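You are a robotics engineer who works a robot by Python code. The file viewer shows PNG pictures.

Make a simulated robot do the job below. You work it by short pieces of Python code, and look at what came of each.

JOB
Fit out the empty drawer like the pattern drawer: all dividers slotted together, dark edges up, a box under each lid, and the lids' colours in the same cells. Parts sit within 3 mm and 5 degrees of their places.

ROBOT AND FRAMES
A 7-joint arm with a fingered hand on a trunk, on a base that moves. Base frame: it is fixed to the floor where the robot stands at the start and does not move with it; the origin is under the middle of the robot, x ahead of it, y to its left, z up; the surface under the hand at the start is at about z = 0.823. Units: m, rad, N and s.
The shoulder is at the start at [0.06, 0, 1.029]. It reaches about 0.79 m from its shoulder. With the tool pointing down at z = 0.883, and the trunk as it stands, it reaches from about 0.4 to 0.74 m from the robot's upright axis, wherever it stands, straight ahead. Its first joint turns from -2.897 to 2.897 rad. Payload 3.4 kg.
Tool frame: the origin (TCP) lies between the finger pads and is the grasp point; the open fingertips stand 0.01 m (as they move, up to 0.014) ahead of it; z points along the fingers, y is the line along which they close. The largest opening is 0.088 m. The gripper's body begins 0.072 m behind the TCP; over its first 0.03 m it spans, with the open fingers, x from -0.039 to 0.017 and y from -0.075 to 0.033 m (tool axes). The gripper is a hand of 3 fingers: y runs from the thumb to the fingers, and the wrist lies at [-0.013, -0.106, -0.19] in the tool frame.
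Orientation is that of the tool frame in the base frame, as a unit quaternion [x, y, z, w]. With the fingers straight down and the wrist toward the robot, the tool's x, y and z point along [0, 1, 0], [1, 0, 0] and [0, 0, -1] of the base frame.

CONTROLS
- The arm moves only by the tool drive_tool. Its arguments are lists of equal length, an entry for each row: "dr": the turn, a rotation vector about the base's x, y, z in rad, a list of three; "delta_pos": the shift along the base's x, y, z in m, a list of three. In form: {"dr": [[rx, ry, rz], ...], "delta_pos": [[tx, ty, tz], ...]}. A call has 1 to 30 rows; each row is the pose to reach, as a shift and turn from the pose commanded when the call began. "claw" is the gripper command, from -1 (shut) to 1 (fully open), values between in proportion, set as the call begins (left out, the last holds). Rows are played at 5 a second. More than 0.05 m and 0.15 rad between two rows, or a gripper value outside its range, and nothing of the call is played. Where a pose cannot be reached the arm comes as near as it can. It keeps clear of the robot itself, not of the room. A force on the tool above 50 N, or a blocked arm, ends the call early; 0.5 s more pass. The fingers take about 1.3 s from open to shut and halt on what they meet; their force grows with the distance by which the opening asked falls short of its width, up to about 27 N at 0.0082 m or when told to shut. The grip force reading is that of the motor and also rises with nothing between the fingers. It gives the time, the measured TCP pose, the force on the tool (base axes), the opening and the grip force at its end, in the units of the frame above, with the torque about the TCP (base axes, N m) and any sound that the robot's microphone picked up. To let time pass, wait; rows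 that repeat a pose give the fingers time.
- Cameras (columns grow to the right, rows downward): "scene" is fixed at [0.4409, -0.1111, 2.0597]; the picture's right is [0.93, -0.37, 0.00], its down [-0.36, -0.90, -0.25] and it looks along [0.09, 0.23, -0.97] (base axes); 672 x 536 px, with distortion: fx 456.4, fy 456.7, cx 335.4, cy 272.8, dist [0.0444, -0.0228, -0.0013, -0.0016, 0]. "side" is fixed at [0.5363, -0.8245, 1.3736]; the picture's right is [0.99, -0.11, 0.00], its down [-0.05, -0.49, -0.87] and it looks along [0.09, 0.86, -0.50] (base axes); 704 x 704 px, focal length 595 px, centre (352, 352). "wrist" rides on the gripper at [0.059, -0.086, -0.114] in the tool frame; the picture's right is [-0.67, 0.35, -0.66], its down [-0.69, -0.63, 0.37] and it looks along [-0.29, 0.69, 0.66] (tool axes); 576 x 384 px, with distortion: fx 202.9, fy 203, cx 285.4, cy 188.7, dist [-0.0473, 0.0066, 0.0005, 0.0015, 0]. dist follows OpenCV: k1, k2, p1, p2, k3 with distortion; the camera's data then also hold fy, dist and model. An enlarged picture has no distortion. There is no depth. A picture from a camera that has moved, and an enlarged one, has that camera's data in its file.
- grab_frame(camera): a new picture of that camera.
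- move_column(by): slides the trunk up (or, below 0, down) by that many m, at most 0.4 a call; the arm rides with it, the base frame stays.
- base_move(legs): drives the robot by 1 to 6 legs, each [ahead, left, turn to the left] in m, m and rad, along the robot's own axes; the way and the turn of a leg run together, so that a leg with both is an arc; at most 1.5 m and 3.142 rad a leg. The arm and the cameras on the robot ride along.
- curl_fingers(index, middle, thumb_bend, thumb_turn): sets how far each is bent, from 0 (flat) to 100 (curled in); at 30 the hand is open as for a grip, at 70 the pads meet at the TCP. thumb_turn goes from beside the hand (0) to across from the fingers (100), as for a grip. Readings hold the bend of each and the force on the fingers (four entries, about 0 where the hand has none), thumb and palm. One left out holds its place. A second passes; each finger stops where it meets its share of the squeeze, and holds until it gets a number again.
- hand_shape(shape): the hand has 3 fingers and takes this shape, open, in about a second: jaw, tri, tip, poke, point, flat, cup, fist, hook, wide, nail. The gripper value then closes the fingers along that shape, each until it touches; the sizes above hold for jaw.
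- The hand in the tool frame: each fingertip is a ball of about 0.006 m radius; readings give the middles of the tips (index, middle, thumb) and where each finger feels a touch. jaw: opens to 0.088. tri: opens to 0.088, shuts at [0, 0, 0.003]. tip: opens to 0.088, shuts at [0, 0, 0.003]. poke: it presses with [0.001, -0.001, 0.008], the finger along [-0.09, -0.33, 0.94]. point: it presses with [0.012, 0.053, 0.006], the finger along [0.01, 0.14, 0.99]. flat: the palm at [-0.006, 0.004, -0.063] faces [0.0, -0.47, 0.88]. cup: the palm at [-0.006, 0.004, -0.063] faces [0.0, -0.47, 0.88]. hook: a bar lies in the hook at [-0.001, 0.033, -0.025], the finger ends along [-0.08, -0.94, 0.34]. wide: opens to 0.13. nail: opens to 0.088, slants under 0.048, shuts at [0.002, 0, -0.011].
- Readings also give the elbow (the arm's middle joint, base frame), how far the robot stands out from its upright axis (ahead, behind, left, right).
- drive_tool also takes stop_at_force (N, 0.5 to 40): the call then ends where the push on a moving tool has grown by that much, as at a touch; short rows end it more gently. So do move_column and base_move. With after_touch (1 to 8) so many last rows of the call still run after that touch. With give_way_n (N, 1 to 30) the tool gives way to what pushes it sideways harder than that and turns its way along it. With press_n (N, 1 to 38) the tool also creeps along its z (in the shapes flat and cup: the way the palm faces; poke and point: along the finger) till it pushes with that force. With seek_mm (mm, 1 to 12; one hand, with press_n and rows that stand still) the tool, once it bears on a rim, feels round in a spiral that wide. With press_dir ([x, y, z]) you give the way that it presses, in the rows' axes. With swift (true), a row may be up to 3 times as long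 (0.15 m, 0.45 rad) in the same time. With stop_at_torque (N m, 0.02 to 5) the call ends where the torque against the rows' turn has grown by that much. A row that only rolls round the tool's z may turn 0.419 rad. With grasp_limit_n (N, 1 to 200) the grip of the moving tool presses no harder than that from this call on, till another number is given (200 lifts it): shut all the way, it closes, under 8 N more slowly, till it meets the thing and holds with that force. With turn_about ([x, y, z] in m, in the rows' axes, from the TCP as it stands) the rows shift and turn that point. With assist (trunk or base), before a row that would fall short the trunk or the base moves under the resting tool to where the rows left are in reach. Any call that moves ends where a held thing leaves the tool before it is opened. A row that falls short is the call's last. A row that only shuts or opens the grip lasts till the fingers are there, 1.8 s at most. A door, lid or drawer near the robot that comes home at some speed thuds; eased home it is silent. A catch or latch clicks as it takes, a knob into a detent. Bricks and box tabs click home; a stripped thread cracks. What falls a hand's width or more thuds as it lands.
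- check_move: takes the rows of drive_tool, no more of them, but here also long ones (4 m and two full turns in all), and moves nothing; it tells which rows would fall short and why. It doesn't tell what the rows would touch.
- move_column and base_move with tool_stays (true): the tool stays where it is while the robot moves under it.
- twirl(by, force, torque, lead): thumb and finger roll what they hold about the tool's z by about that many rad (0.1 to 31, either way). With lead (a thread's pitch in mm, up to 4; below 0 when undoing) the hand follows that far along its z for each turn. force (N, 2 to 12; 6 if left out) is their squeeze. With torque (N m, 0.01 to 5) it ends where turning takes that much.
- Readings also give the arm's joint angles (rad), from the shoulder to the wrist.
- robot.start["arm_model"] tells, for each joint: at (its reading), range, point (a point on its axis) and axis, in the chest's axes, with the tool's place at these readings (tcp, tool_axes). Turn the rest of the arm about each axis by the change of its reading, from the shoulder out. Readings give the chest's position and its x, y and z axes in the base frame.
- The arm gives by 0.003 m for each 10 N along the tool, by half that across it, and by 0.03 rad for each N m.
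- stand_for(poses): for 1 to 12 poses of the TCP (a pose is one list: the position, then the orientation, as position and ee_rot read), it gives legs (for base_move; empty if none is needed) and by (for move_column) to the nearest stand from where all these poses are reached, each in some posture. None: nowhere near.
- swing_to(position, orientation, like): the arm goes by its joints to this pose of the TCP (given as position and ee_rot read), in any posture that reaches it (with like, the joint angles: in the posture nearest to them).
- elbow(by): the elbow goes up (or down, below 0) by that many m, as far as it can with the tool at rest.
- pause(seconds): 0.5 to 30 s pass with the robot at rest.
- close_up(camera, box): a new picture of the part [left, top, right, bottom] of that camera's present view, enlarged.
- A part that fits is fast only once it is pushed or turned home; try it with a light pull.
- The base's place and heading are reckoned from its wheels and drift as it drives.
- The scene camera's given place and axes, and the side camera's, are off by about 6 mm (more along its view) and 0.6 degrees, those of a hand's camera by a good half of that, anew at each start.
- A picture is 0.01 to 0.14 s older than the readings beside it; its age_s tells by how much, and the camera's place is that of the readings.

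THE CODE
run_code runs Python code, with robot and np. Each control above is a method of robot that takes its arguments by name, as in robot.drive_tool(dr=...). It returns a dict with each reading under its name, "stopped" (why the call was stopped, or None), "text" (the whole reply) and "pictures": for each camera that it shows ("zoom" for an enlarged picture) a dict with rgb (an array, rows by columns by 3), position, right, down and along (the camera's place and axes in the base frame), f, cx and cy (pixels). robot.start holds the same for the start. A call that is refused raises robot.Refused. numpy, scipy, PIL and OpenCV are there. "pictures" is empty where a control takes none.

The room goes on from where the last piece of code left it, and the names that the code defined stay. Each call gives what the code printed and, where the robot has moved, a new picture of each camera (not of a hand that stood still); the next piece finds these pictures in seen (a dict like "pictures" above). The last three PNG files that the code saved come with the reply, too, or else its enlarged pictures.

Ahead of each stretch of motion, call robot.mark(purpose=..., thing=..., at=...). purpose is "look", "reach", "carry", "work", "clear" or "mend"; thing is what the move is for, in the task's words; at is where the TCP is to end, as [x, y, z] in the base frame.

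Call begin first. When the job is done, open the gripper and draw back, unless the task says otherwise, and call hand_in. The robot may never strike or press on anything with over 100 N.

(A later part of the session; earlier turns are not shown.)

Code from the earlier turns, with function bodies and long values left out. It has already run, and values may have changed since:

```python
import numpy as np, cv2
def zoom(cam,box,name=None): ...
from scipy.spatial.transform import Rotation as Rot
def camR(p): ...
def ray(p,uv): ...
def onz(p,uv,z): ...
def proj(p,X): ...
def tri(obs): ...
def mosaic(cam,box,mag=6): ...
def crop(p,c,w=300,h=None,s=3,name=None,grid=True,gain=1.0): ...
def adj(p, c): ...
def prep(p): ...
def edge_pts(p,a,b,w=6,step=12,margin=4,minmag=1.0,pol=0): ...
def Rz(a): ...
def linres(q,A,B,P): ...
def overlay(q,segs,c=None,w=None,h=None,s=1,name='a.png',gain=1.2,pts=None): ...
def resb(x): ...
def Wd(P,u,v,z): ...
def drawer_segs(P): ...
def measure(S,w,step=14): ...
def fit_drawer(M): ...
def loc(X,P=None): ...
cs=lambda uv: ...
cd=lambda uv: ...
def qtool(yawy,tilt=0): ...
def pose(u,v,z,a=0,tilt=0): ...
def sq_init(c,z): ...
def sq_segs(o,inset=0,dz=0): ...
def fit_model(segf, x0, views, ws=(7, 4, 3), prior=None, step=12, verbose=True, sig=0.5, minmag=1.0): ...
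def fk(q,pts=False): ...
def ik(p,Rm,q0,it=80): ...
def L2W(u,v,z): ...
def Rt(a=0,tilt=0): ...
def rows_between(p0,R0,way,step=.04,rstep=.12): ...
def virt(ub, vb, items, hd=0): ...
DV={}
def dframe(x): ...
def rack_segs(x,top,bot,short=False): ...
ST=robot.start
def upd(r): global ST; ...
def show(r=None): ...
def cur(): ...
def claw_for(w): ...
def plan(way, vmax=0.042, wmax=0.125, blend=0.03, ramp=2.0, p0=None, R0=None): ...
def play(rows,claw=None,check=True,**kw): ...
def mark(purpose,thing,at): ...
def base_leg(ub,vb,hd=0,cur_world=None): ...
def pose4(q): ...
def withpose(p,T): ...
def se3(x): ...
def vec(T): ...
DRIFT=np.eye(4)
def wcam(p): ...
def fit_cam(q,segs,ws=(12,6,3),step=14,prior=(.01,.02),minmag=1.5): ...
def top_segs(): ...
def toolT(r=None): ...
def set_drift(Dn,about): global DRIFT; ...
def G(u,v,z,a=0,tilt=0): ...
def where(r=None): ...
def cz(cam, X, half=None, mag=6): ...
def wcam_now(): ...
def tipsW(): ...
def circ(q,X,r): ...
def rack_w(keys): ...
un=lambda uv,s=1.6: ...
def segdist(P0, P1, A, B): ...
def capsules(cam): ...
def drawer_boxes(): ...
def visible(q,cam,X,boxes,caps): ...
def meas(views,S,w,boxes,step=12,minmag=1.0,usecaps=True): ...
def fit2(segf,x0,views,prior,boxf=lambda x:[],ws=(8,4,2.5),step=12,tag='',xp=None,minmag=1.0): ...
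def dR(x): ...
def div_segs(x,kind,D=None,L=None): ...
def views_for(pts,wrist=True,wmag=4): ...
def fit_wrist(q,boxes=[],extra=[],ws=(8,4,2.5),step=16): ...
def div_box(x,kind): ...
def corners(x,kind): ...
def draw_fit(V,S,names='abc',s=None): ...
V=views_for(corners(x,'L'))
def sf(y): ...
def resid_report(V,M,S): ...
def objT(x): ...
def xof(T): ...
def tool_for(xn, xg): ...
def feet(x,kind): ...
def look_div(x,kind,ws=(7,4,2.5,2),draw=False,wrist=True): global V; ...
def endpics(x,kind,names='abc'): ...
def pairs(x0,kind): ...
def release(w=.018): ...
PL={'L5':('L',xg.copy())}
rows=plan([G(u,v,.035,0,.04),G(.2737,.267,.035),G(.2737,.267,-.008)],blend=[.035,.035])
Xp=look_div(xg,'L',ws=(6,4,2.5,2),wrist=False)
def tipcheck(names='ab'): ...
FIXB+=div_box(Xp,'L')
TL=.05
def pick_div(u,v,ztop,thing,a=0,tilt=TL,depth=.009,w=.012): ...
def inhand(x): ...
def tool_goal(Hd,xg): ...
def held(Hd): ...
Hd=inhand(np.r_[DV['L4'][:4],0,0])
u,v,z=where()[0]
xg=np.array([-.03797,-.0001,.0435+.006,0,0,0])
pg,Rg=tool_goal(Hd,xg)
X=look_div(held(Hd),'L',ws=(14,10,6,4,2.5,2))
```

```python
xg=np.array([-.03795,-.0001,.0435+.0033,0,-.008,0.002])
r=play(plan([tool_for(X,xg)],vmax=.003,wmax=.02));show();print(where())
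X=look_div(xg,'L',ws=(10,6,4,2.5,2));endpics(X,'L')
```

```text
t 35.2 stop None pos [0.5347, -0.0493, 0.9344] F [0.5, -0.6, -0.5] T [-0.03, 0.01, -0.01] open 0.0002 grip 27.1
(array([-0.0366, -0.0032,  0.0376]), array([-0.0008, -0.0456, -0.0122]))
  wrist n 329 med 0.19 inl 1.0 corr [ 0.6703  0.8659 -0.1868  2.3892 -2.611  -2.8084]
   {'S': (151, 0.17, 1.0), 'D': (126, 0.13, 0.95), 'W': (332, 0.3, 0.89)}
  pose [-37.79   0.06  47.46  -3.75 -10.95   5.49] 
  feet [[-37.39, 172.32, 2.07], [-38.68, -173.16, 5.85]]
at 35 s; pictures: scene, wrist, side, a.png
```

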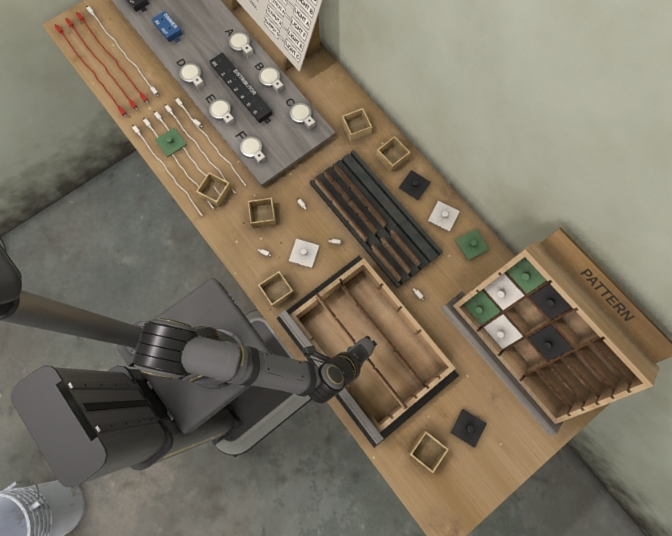

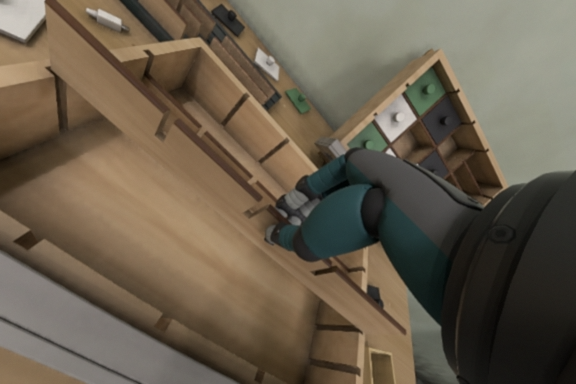

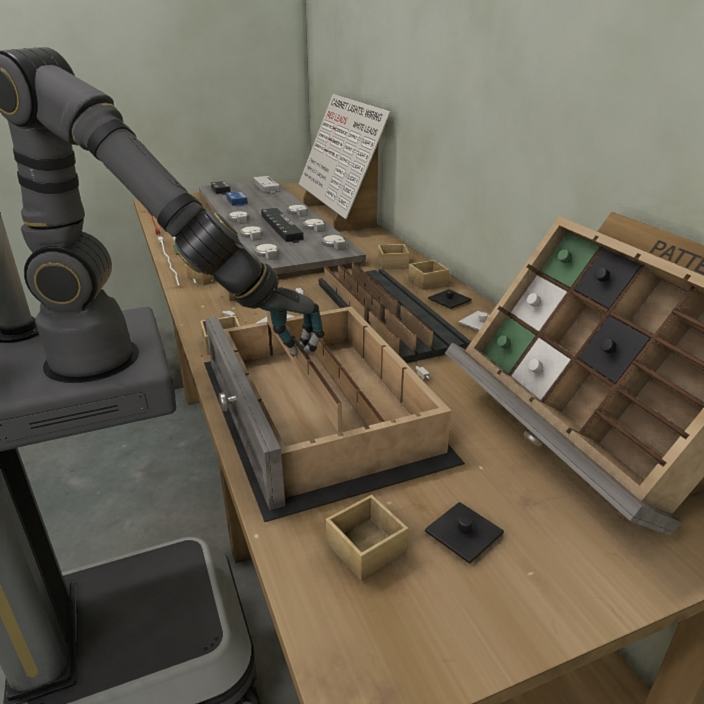

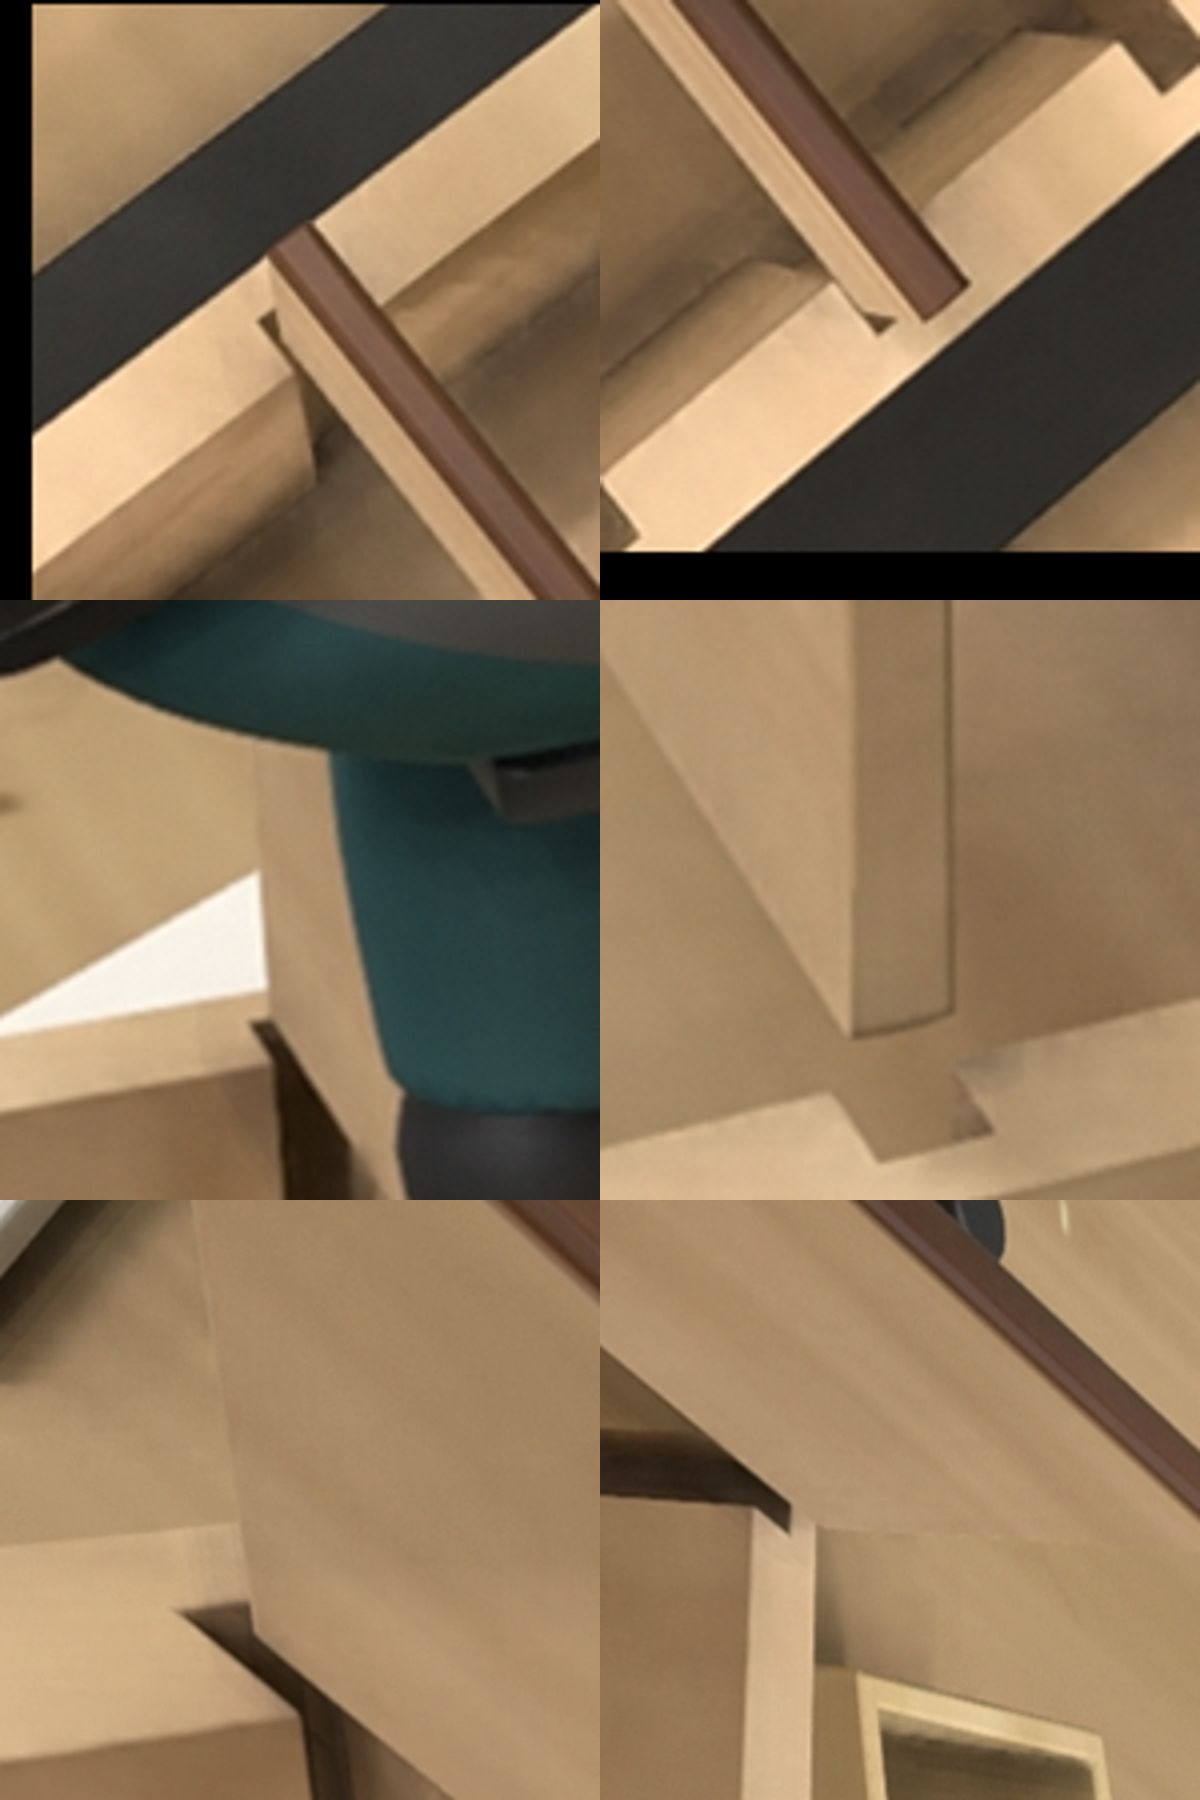

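```python
xg=np.array([-.03785,-.0001,X[2]-.0035,0,X[4],X[5]])
x1=xg.copy();x1[2]=X[2]-.0012
p0,R0=cur()
def rows_of(xs,xn):
    p0,R0=cur();out=[]
    for x in xs:
        p,R=tool_for(xn,x);out.append(np.r_[p-p0,(R*R0.inv()).as_rotvec()])
    return np.array(out)
r=play(rows_of([x1,(x1+xg)/2,xg],X),stop_at_force=4);show();print(where())
X=look_div(xg,'L',ws=(10,6,4,2.5,2));endpics(X,'L')
```

```text
t 36.2 stop None pos [0.5339, -0.0494, 0.9303] F [-0.3, 0.4, -1.2] T [0.04, -0.01, 0.01] open 0.0002 grip 26.8
(array([-0.0374, -0.0031,  0.0335]), array([-0.0012, -0.0484, -0.0122]))
  wrist n 331 med 0.19 inl 0.99 corr [ 0.3245  0.3243 -0.5678  1.3982 -1.9438 -0.366 ]
   {'S': (151, 0.16, 1.0), 'D': (124, 0.17, 0.97), 'W': (324, 0.29, 0.9)}
  pose [-37.98  -0.45  43.82  -3.54 -11.58   5.82] 
  feet [[-37.62, 171.78, -1.68], [-38.85, -173.7, 2.32]]
at 36 s; pictures: scene, wrist, side, a.png
```

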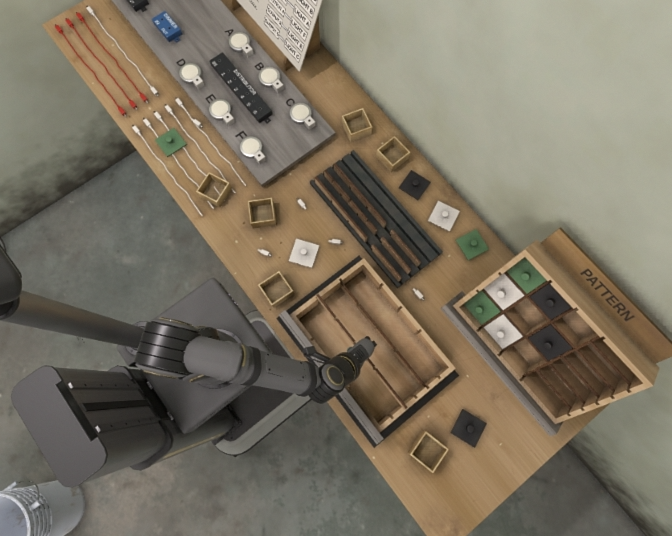

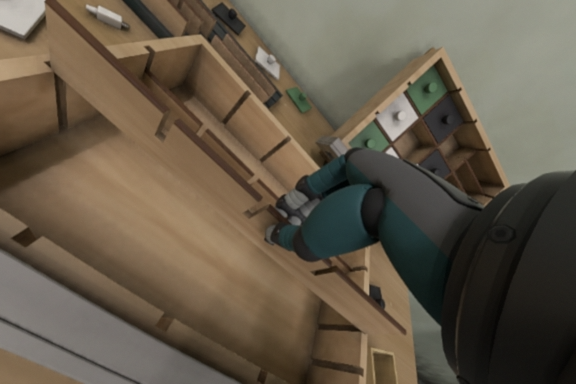

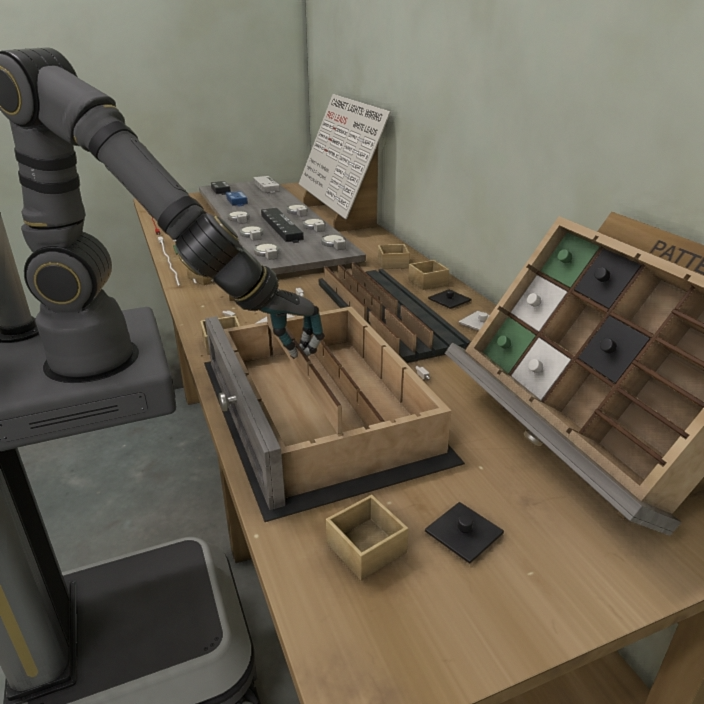

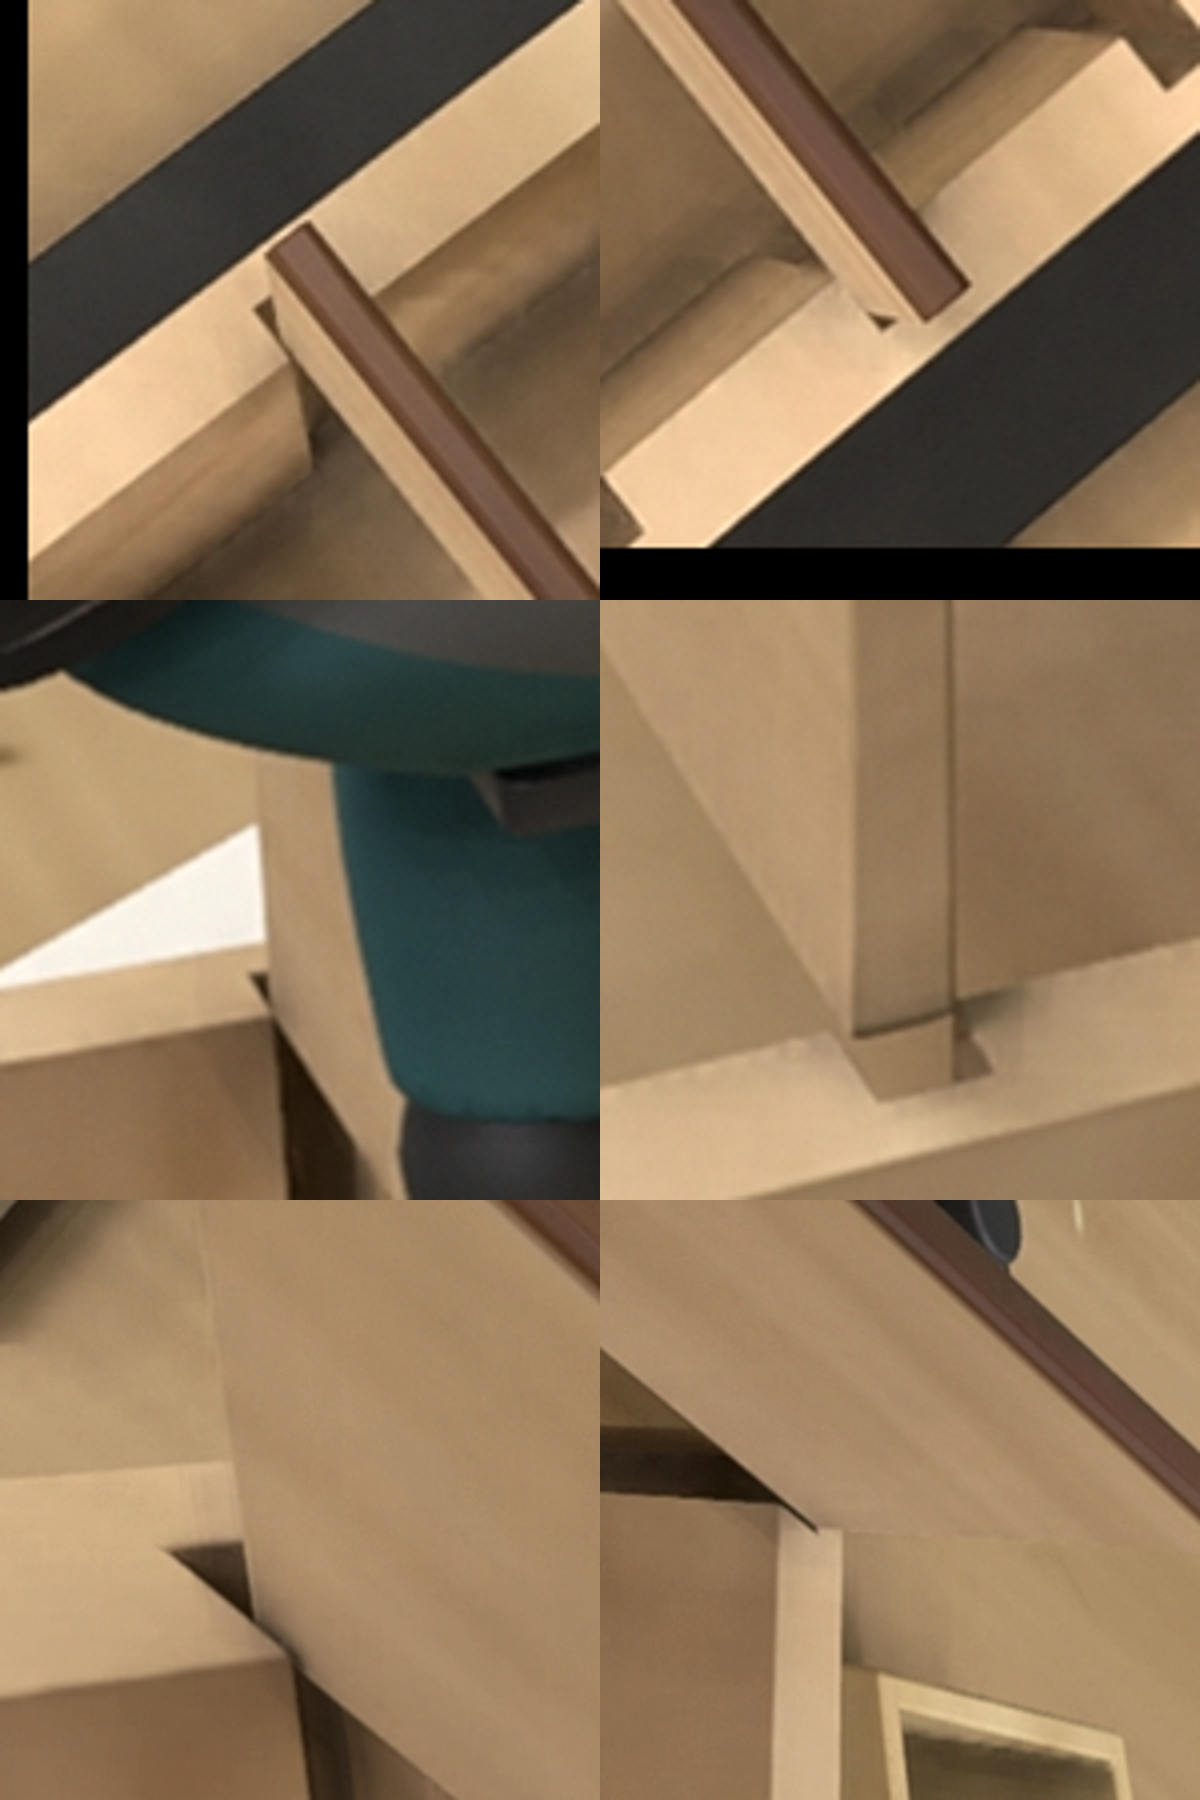

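```python
xg=X.copy();xg[0]+=.0003;xg[1]+=.0002;xg[2]-=.0009;xg[3]+=.003
r=play(rows_of([(X+xg)/2,xg],X),stop_at_force=4);show();print(where())
X=look_div(xg,'L',ws=(10,6,4,2.5,2));endpics(X,'L')
```

```text
t 36.7 stop None pos [0.535, -0.0488, 0.9317] F [-0.2, 0.6, -0.7] T [0.0, -0.01, 0.01] open 0.0002 grip 26.9
(array([-0.0362, -0.0028,  0.0349]), array([ 0.0052, -0.0536, -0.0022]))
  wrist n 330 med 0.17 inl 0.99 corr [ 0.1678 -0.122  -0.7746  0.76   -1.2163 -0.5995]
   {'S': (153, 0.14, 0.99), 'D': (127, 0.15, 0.95), 'W': (331, 0.34, 0.9)}
  pose [-37.09   0.1   43.37   1.96  -7.45   0.6 ] 
  feet [[-37.46, 172.52, -1.42], [-36.78, -172.97, 1.15]]
at 37 s; pictures: scene, wrist, side, a.png
```

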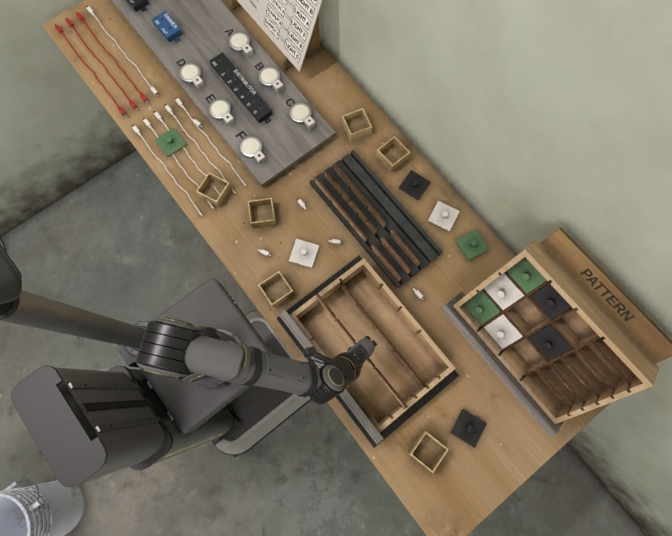

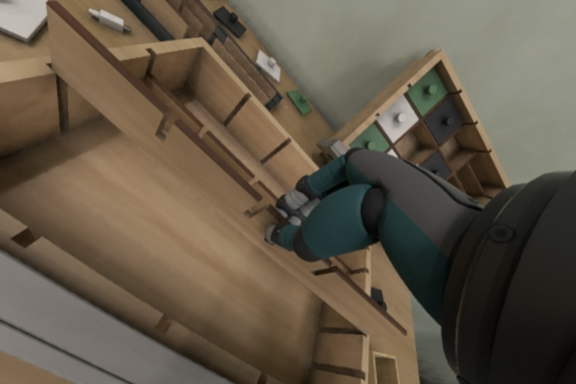

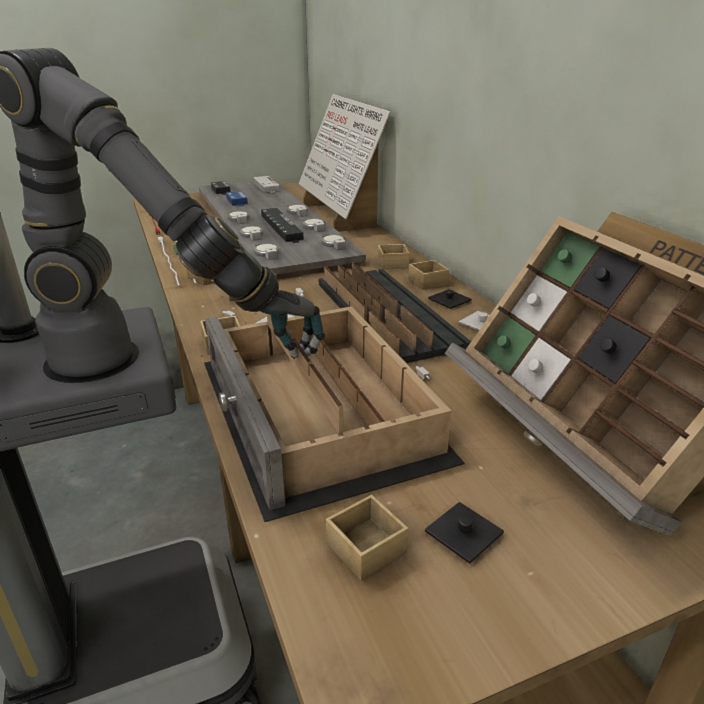

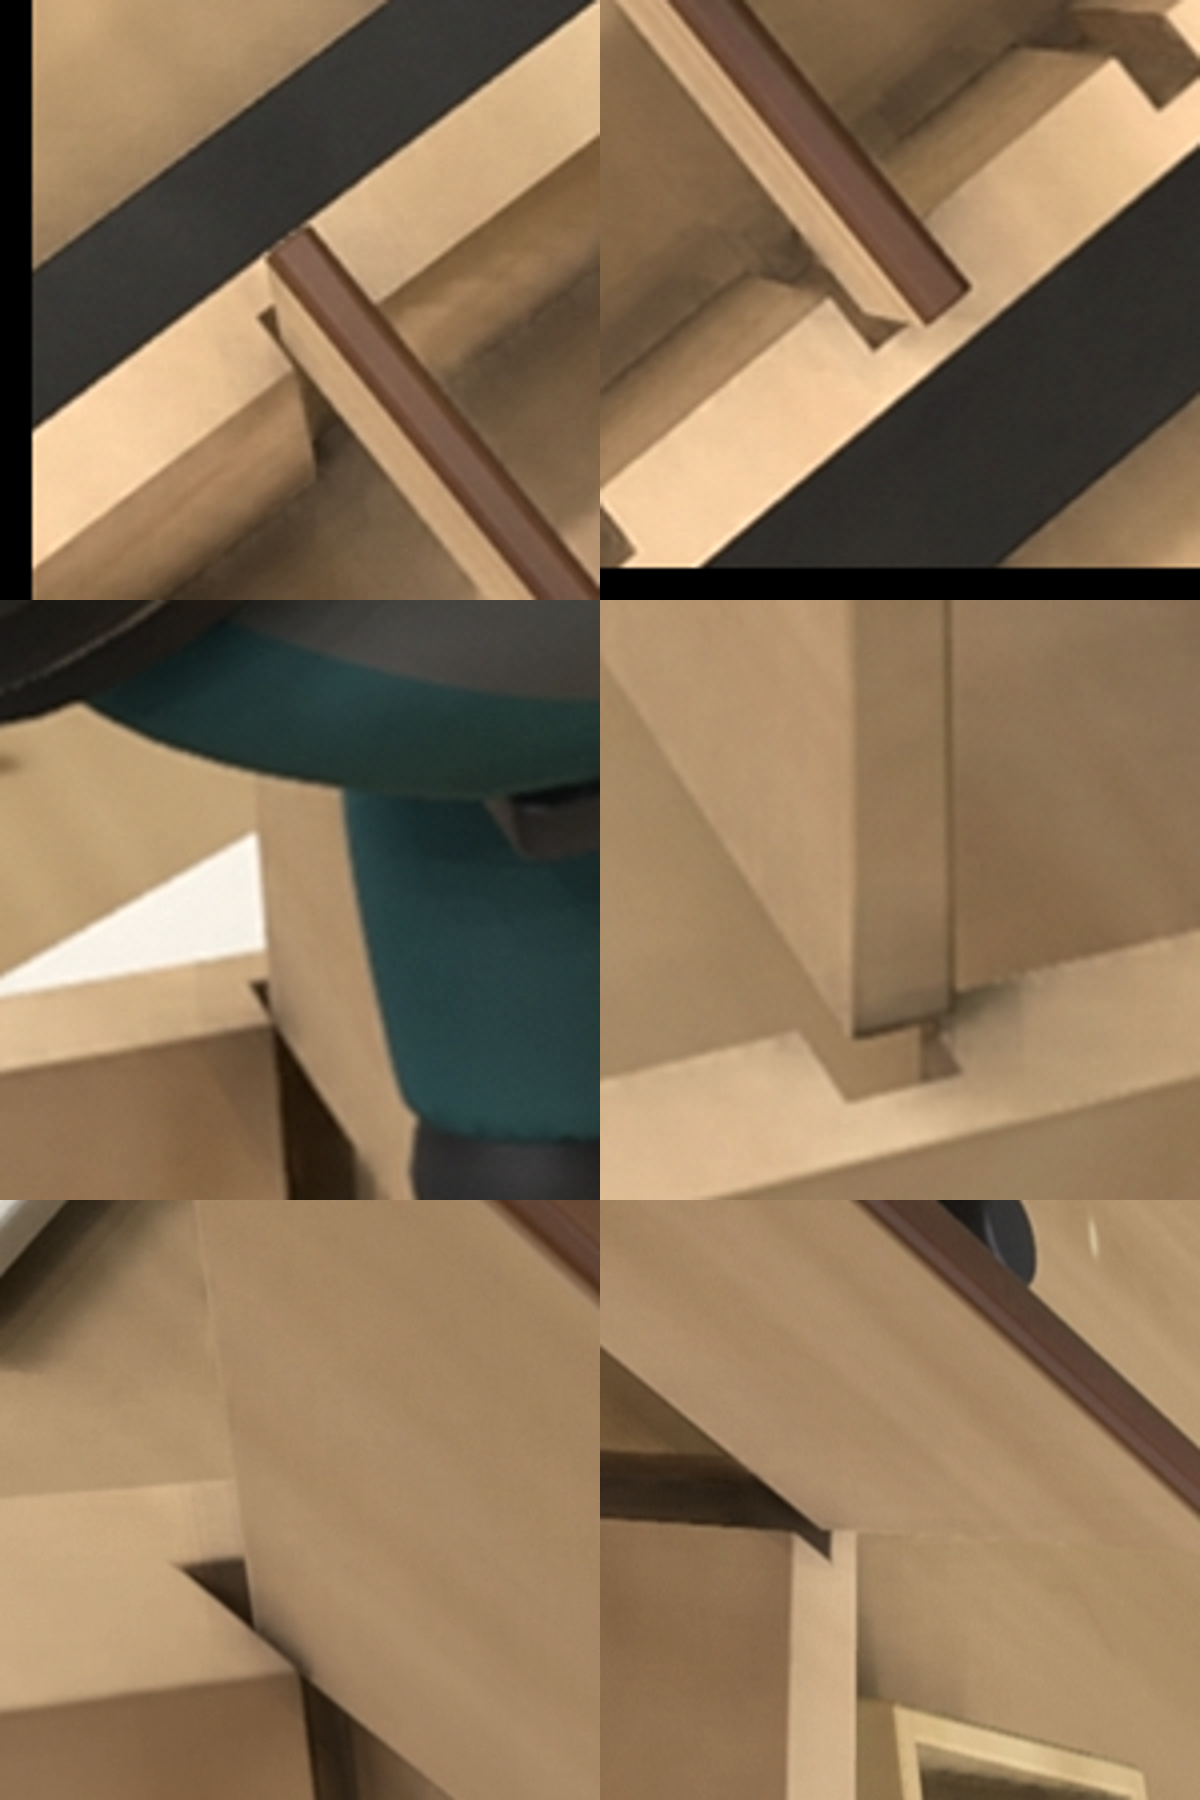

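```python
x1=X.copy();x1[0]-=.0009;xg=x1.copy();xg[2]-=.0035;xg[0]-=.0001
r=play(rows_of([x1,x1,(x1+xg)/2,xg],X),stop_at_force=4);show();print(where())
X=look_div(xg,'L',ws=(10,6,4,2.5,2));endpics(X,'L')
```

```text
t 38.1 stop None pos [0.5341, -0.0495, 0.9268] F [0.4, 1.0, -0.2] T [-0.03, 0.02, -0.01] open 0.0002 grip 26.7
(array([-0.0372, -0.0033,  0.03  ]), array([ 0.0052, -0.0536, -0.0022]))
  wrist n 335 med 0.17 inl 0.99 corr [ 0.1552  1.913  -0.9222  1.7747 -1.9539 -1.2528]
   {'S': (152, 0.1, 0.99), 'D': (121, 0.14, 0.99), 'W': (320, 0.36, 0.89)}
  pose [-37.72  -0.08  39.28   0.56  -6.93   0.99] 
  feet [[-37.86, 172.36, -5.42], [-37.67, -173.13, -3.03]]
at 38 s; pictures: scene, wrist, side, a.png
```

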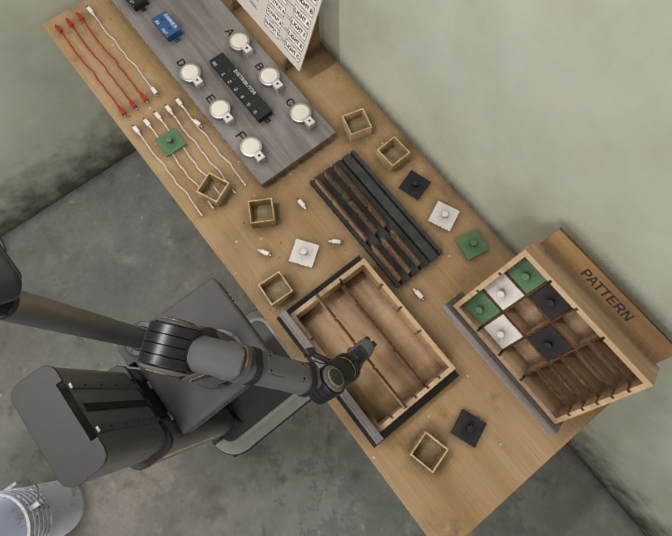

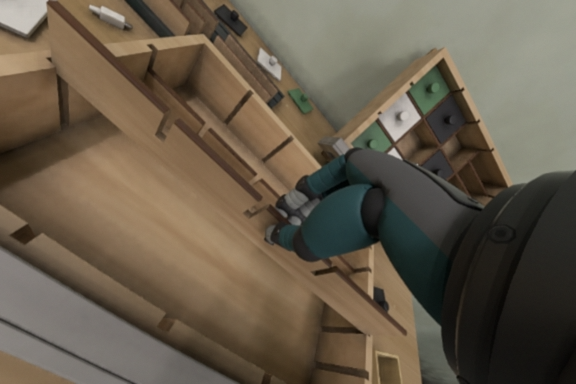

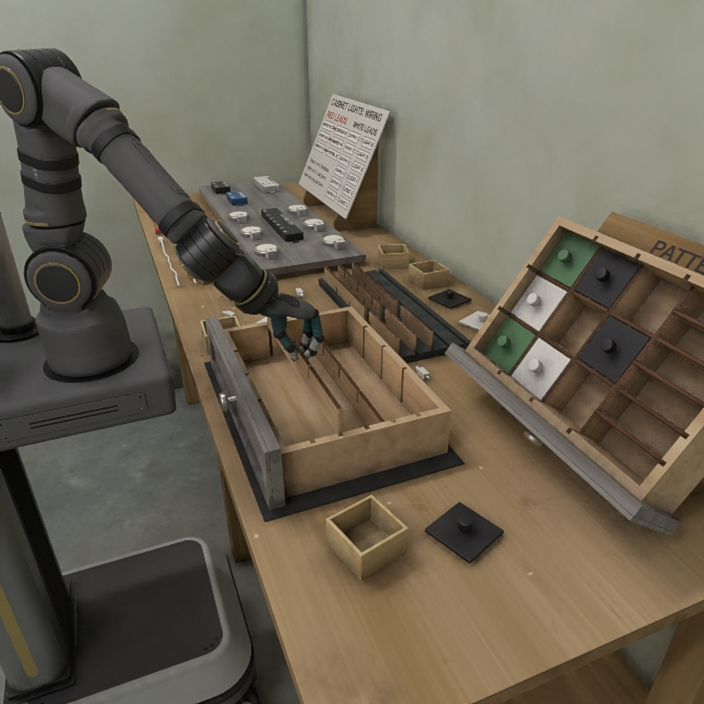

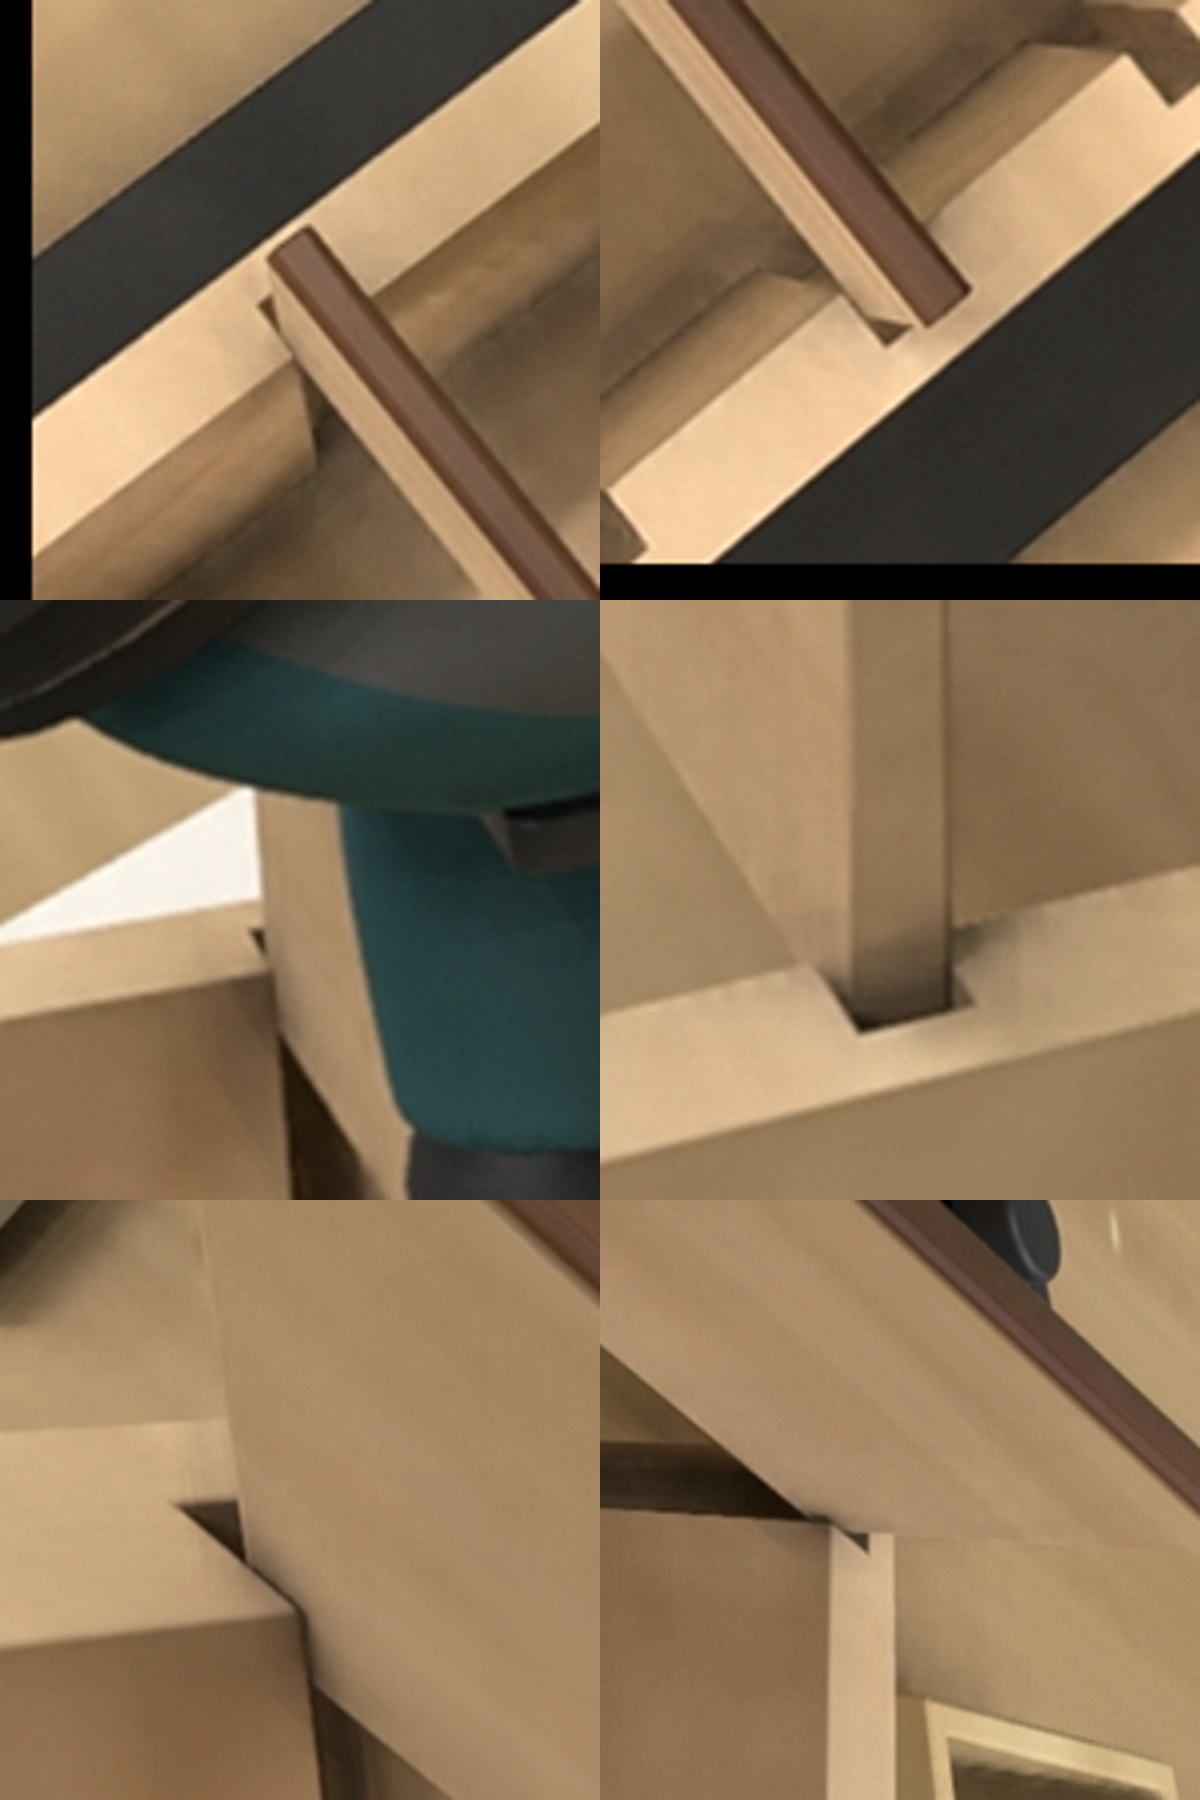

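```python
xg=np.array([-.0379,-.00005,-.0200,0,0,0.001])
r=play(plan([tool_for(X,xg)],vmax=.005,wmax=.03),stop_at_force=6);show();print(where())
X=look_div(xg,'L',ws=(10,6,4,2.5,2),draw=False);resid_report(V,fit2.M,fit2.S);pairs(X,'L');endpics(X,'L')
```

```text
t 41.3 stop None pos [0.5341, -0.0492, 0.8675] F [1.7, 0.9, 0.1] T [-0.05, -0.01, 0.01] open 0.0001 grip 26.9
(array([-0.0372, -0.003 , -0.0293]), array([ 0.0052, -0.0536,  0.0006]))
  wrist n 249 med 0.19 inl 0.89 corr [-0.1394  0.0084 -0.3623 -0.8472 -2.0363 -2.9337]
   {'S': (94, 0.09, 1.0), 'D': (76, 0.23, 0.99), 'W': (298, 0.19, 0.95)}
  pose [-38.22   0.1  -19.41  -0.1   -9.44  -3.72] 
  feet [[-38.04, 172.43, -64.54], [-38.07, -173.05, -61.28]]
S band0:0.1(21) band2:0.1(3) band4:0.2(12) band6:0.2(10) band20:-0.1(21) band22:0.2(1) band24:-0.1(12) band26:-0.1(12) endt40:0.8(1) endt42:-1.0(1)
D band0:-0.3(19) band2:0.1(5) band20:0.3(19) band22:0.1(7) bot28:-0.0(17) notch30:-0.4(4) notch34:0.6(4) nfloor37:0.6(1)
W band4:0.5(33) band6:0.3(48) band22:-0.4(2) band24:-0.2(35) band26:-0.2(53) bot28:-0.1(104) notch31:0.2(4) notch32:0.1(5) notch34:-0.1(2) notch35:-0.7(3) notch36:-0.2(5) nfloor37:0.1(1) nfloor38:-1.2(1) endt40:-0.0(2)
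   {'S': (94, 0.1, 0.99), 'D': (76, 0.18, 0.95)}
SD [-38.2    0.47 -19.47  -0.12 -10.1   -3.23] [[-38.04, 172.77, -64.71], [-38.08, -172.71, -61.22]]
   {'S': (94, 0.09, 1.0), 'W': (298, 0.18, 0.95)}
SW [-38.22   0.09 -19.44  -0.09  -9.28  -4.  ] [[-38.03, 172.43, -64.54], [-38.06, -173.05, -61.33]]
   {'D': (76, 0.25, 0.97), 'W': (299, 0.21, 0.94)}
DW [-38.24   0.1  -19.37  -0.25  -9.71  -3.82] [[-38.03, 172.42, -64.54], [-38.12, -173.06, -61.19]]
at 41 s; pictures: scene, wrist, side, a.png
```

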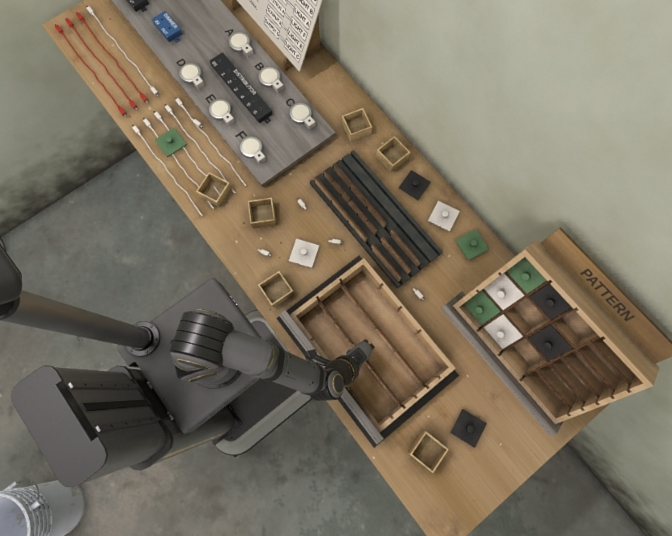

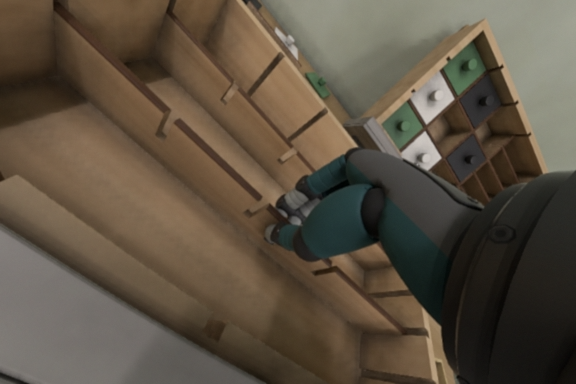

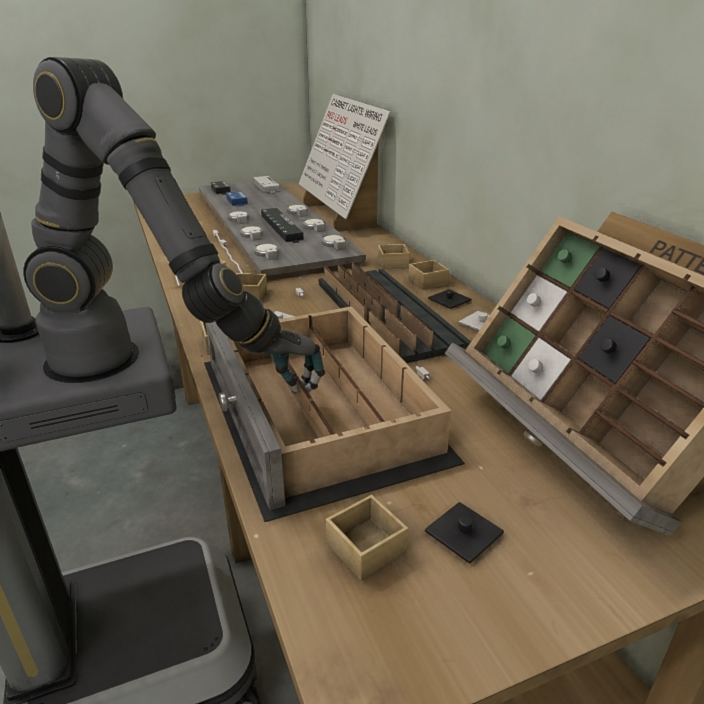

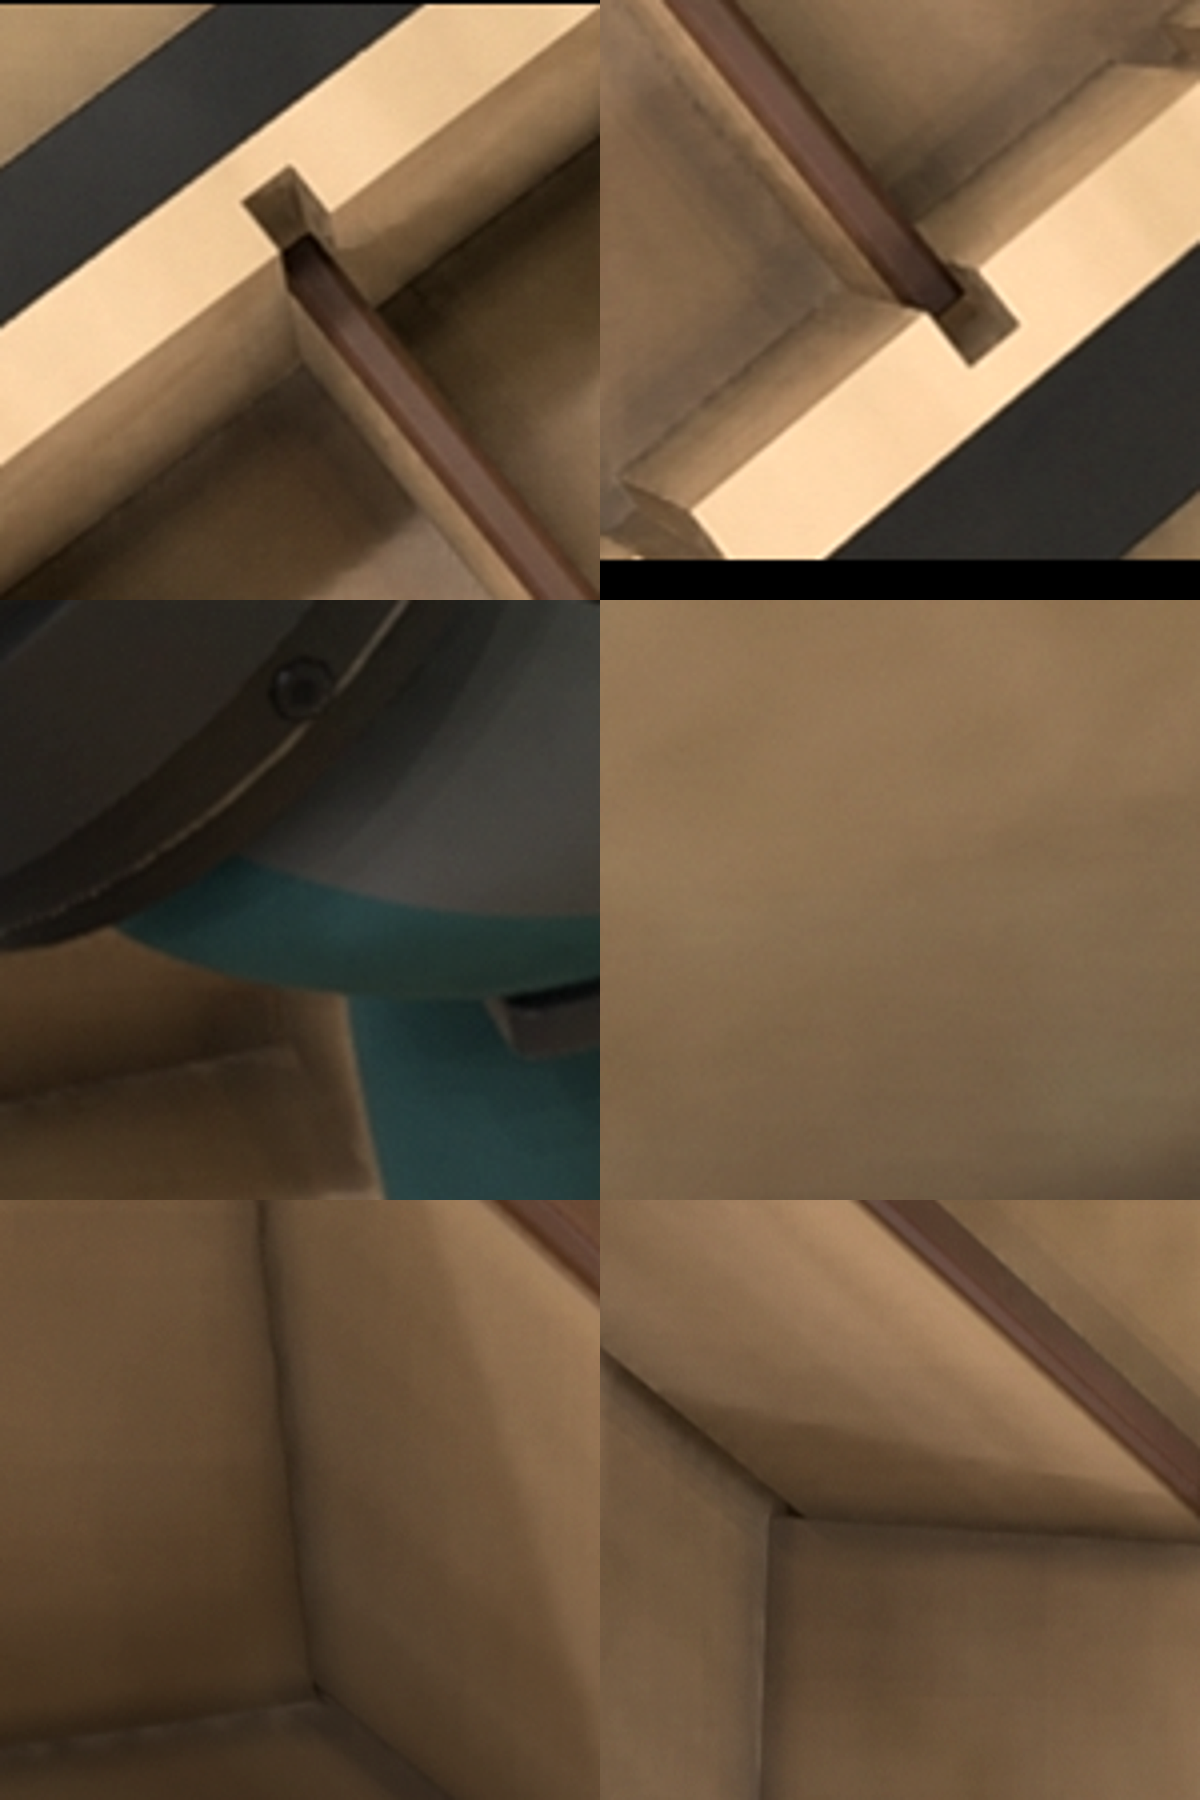

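```python
xg=X.copy();xg[2]=-.0215;xg[0]+=.0002
r=play(rows_of([(X+xg)/2,xg],X),stop_at_force=4);show();print(where())
u,v,z=where()[0]
mark('clear','long divider',G(u,v,.03)[0])
r=release(.012);show()
rows=plan([G(u,v,.035,0,TL),G(.2394,.3408,.035,0,TL),G(.2394,.3408,-.012,0,TL)],blend=[.035,.035])
mark('reach','cross divider',G(.2394,.3408,-.037)[0])
r=play(rows);show();print(len(rows),where())
Xp=look_div(np.array([-.038,0,-.021,0,0,0]),'L',ws=(6,4,2.5,2),wrist=False);resid_report(V,fit2.M,fit2.S)
tq=tipcheck()
```

```text
t 42.1 stop None pos [0.5335, -0.0486, 0.8659] F [-1.4, -0.9, 1.6] T [0.03, -0.02, 0.02] open 0.0001 grip 27.0
(array([-0.0376, -0.0022, -0.0309]), array([ 0.0052, -0.0536, -0.0022]))
t 43.4 stop None pos [0.5347, -0.0492, 0.8657] F [0.0, 0.2, -0.2] T [0.02, 0.01, 0.03] open 0.0123 grip 0.1
t 47.5 stop None pos [0.7026, 0.3582, 0.8846] F [-0.4, 0.4, -0.6] T [-0.01, -0.03, -0.02] open 0.0126 grip 0.0
15 (array([ 0.2384,  0.3411, -0.0122]), array([ 0.0044, -0.0492, -0.0022]))
   {'S': (172, 0.16, 0.99), 'D': (178, 0.13, 0.94)}
  pose [-37.77   0.57 -21.24  -0.45  -0.85   0.34] 
  feet [[-37.7, 173.28, -64.89], [-37.86, -172.22, -64.6]]
S band0:0.1(21) band2:0.2(12) band4:0.2(12) band6:0.2(9) band20:-0.1(21) band22:0.0(12) band24:-0.1(12) band26:-0.1(12) bot28:-0.3(59) endt40:1.2(1) endt42:-0.7(1)
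D band0:0.0(18) band2:-0.0(12) band4:0.1(10) band6:1.0(10) band20:-0.0(18) band22:-0.1(12) band24:-0.1(10) band26:-0.2(10) bot28:0.1(50) notch30:-0.3(4) notch31:-0.2(4) notch32:-0.1(4) notch34:0.1(4) notch35:0.3(4) notch36:0.3(4) nfloor37:-1.1(1) nfloor38:-0.3(1) nfloor39:-1.5(1) endt40:0.1(1)
at 48 s; pictures: scene, wrist, side, a.png, b.png
```

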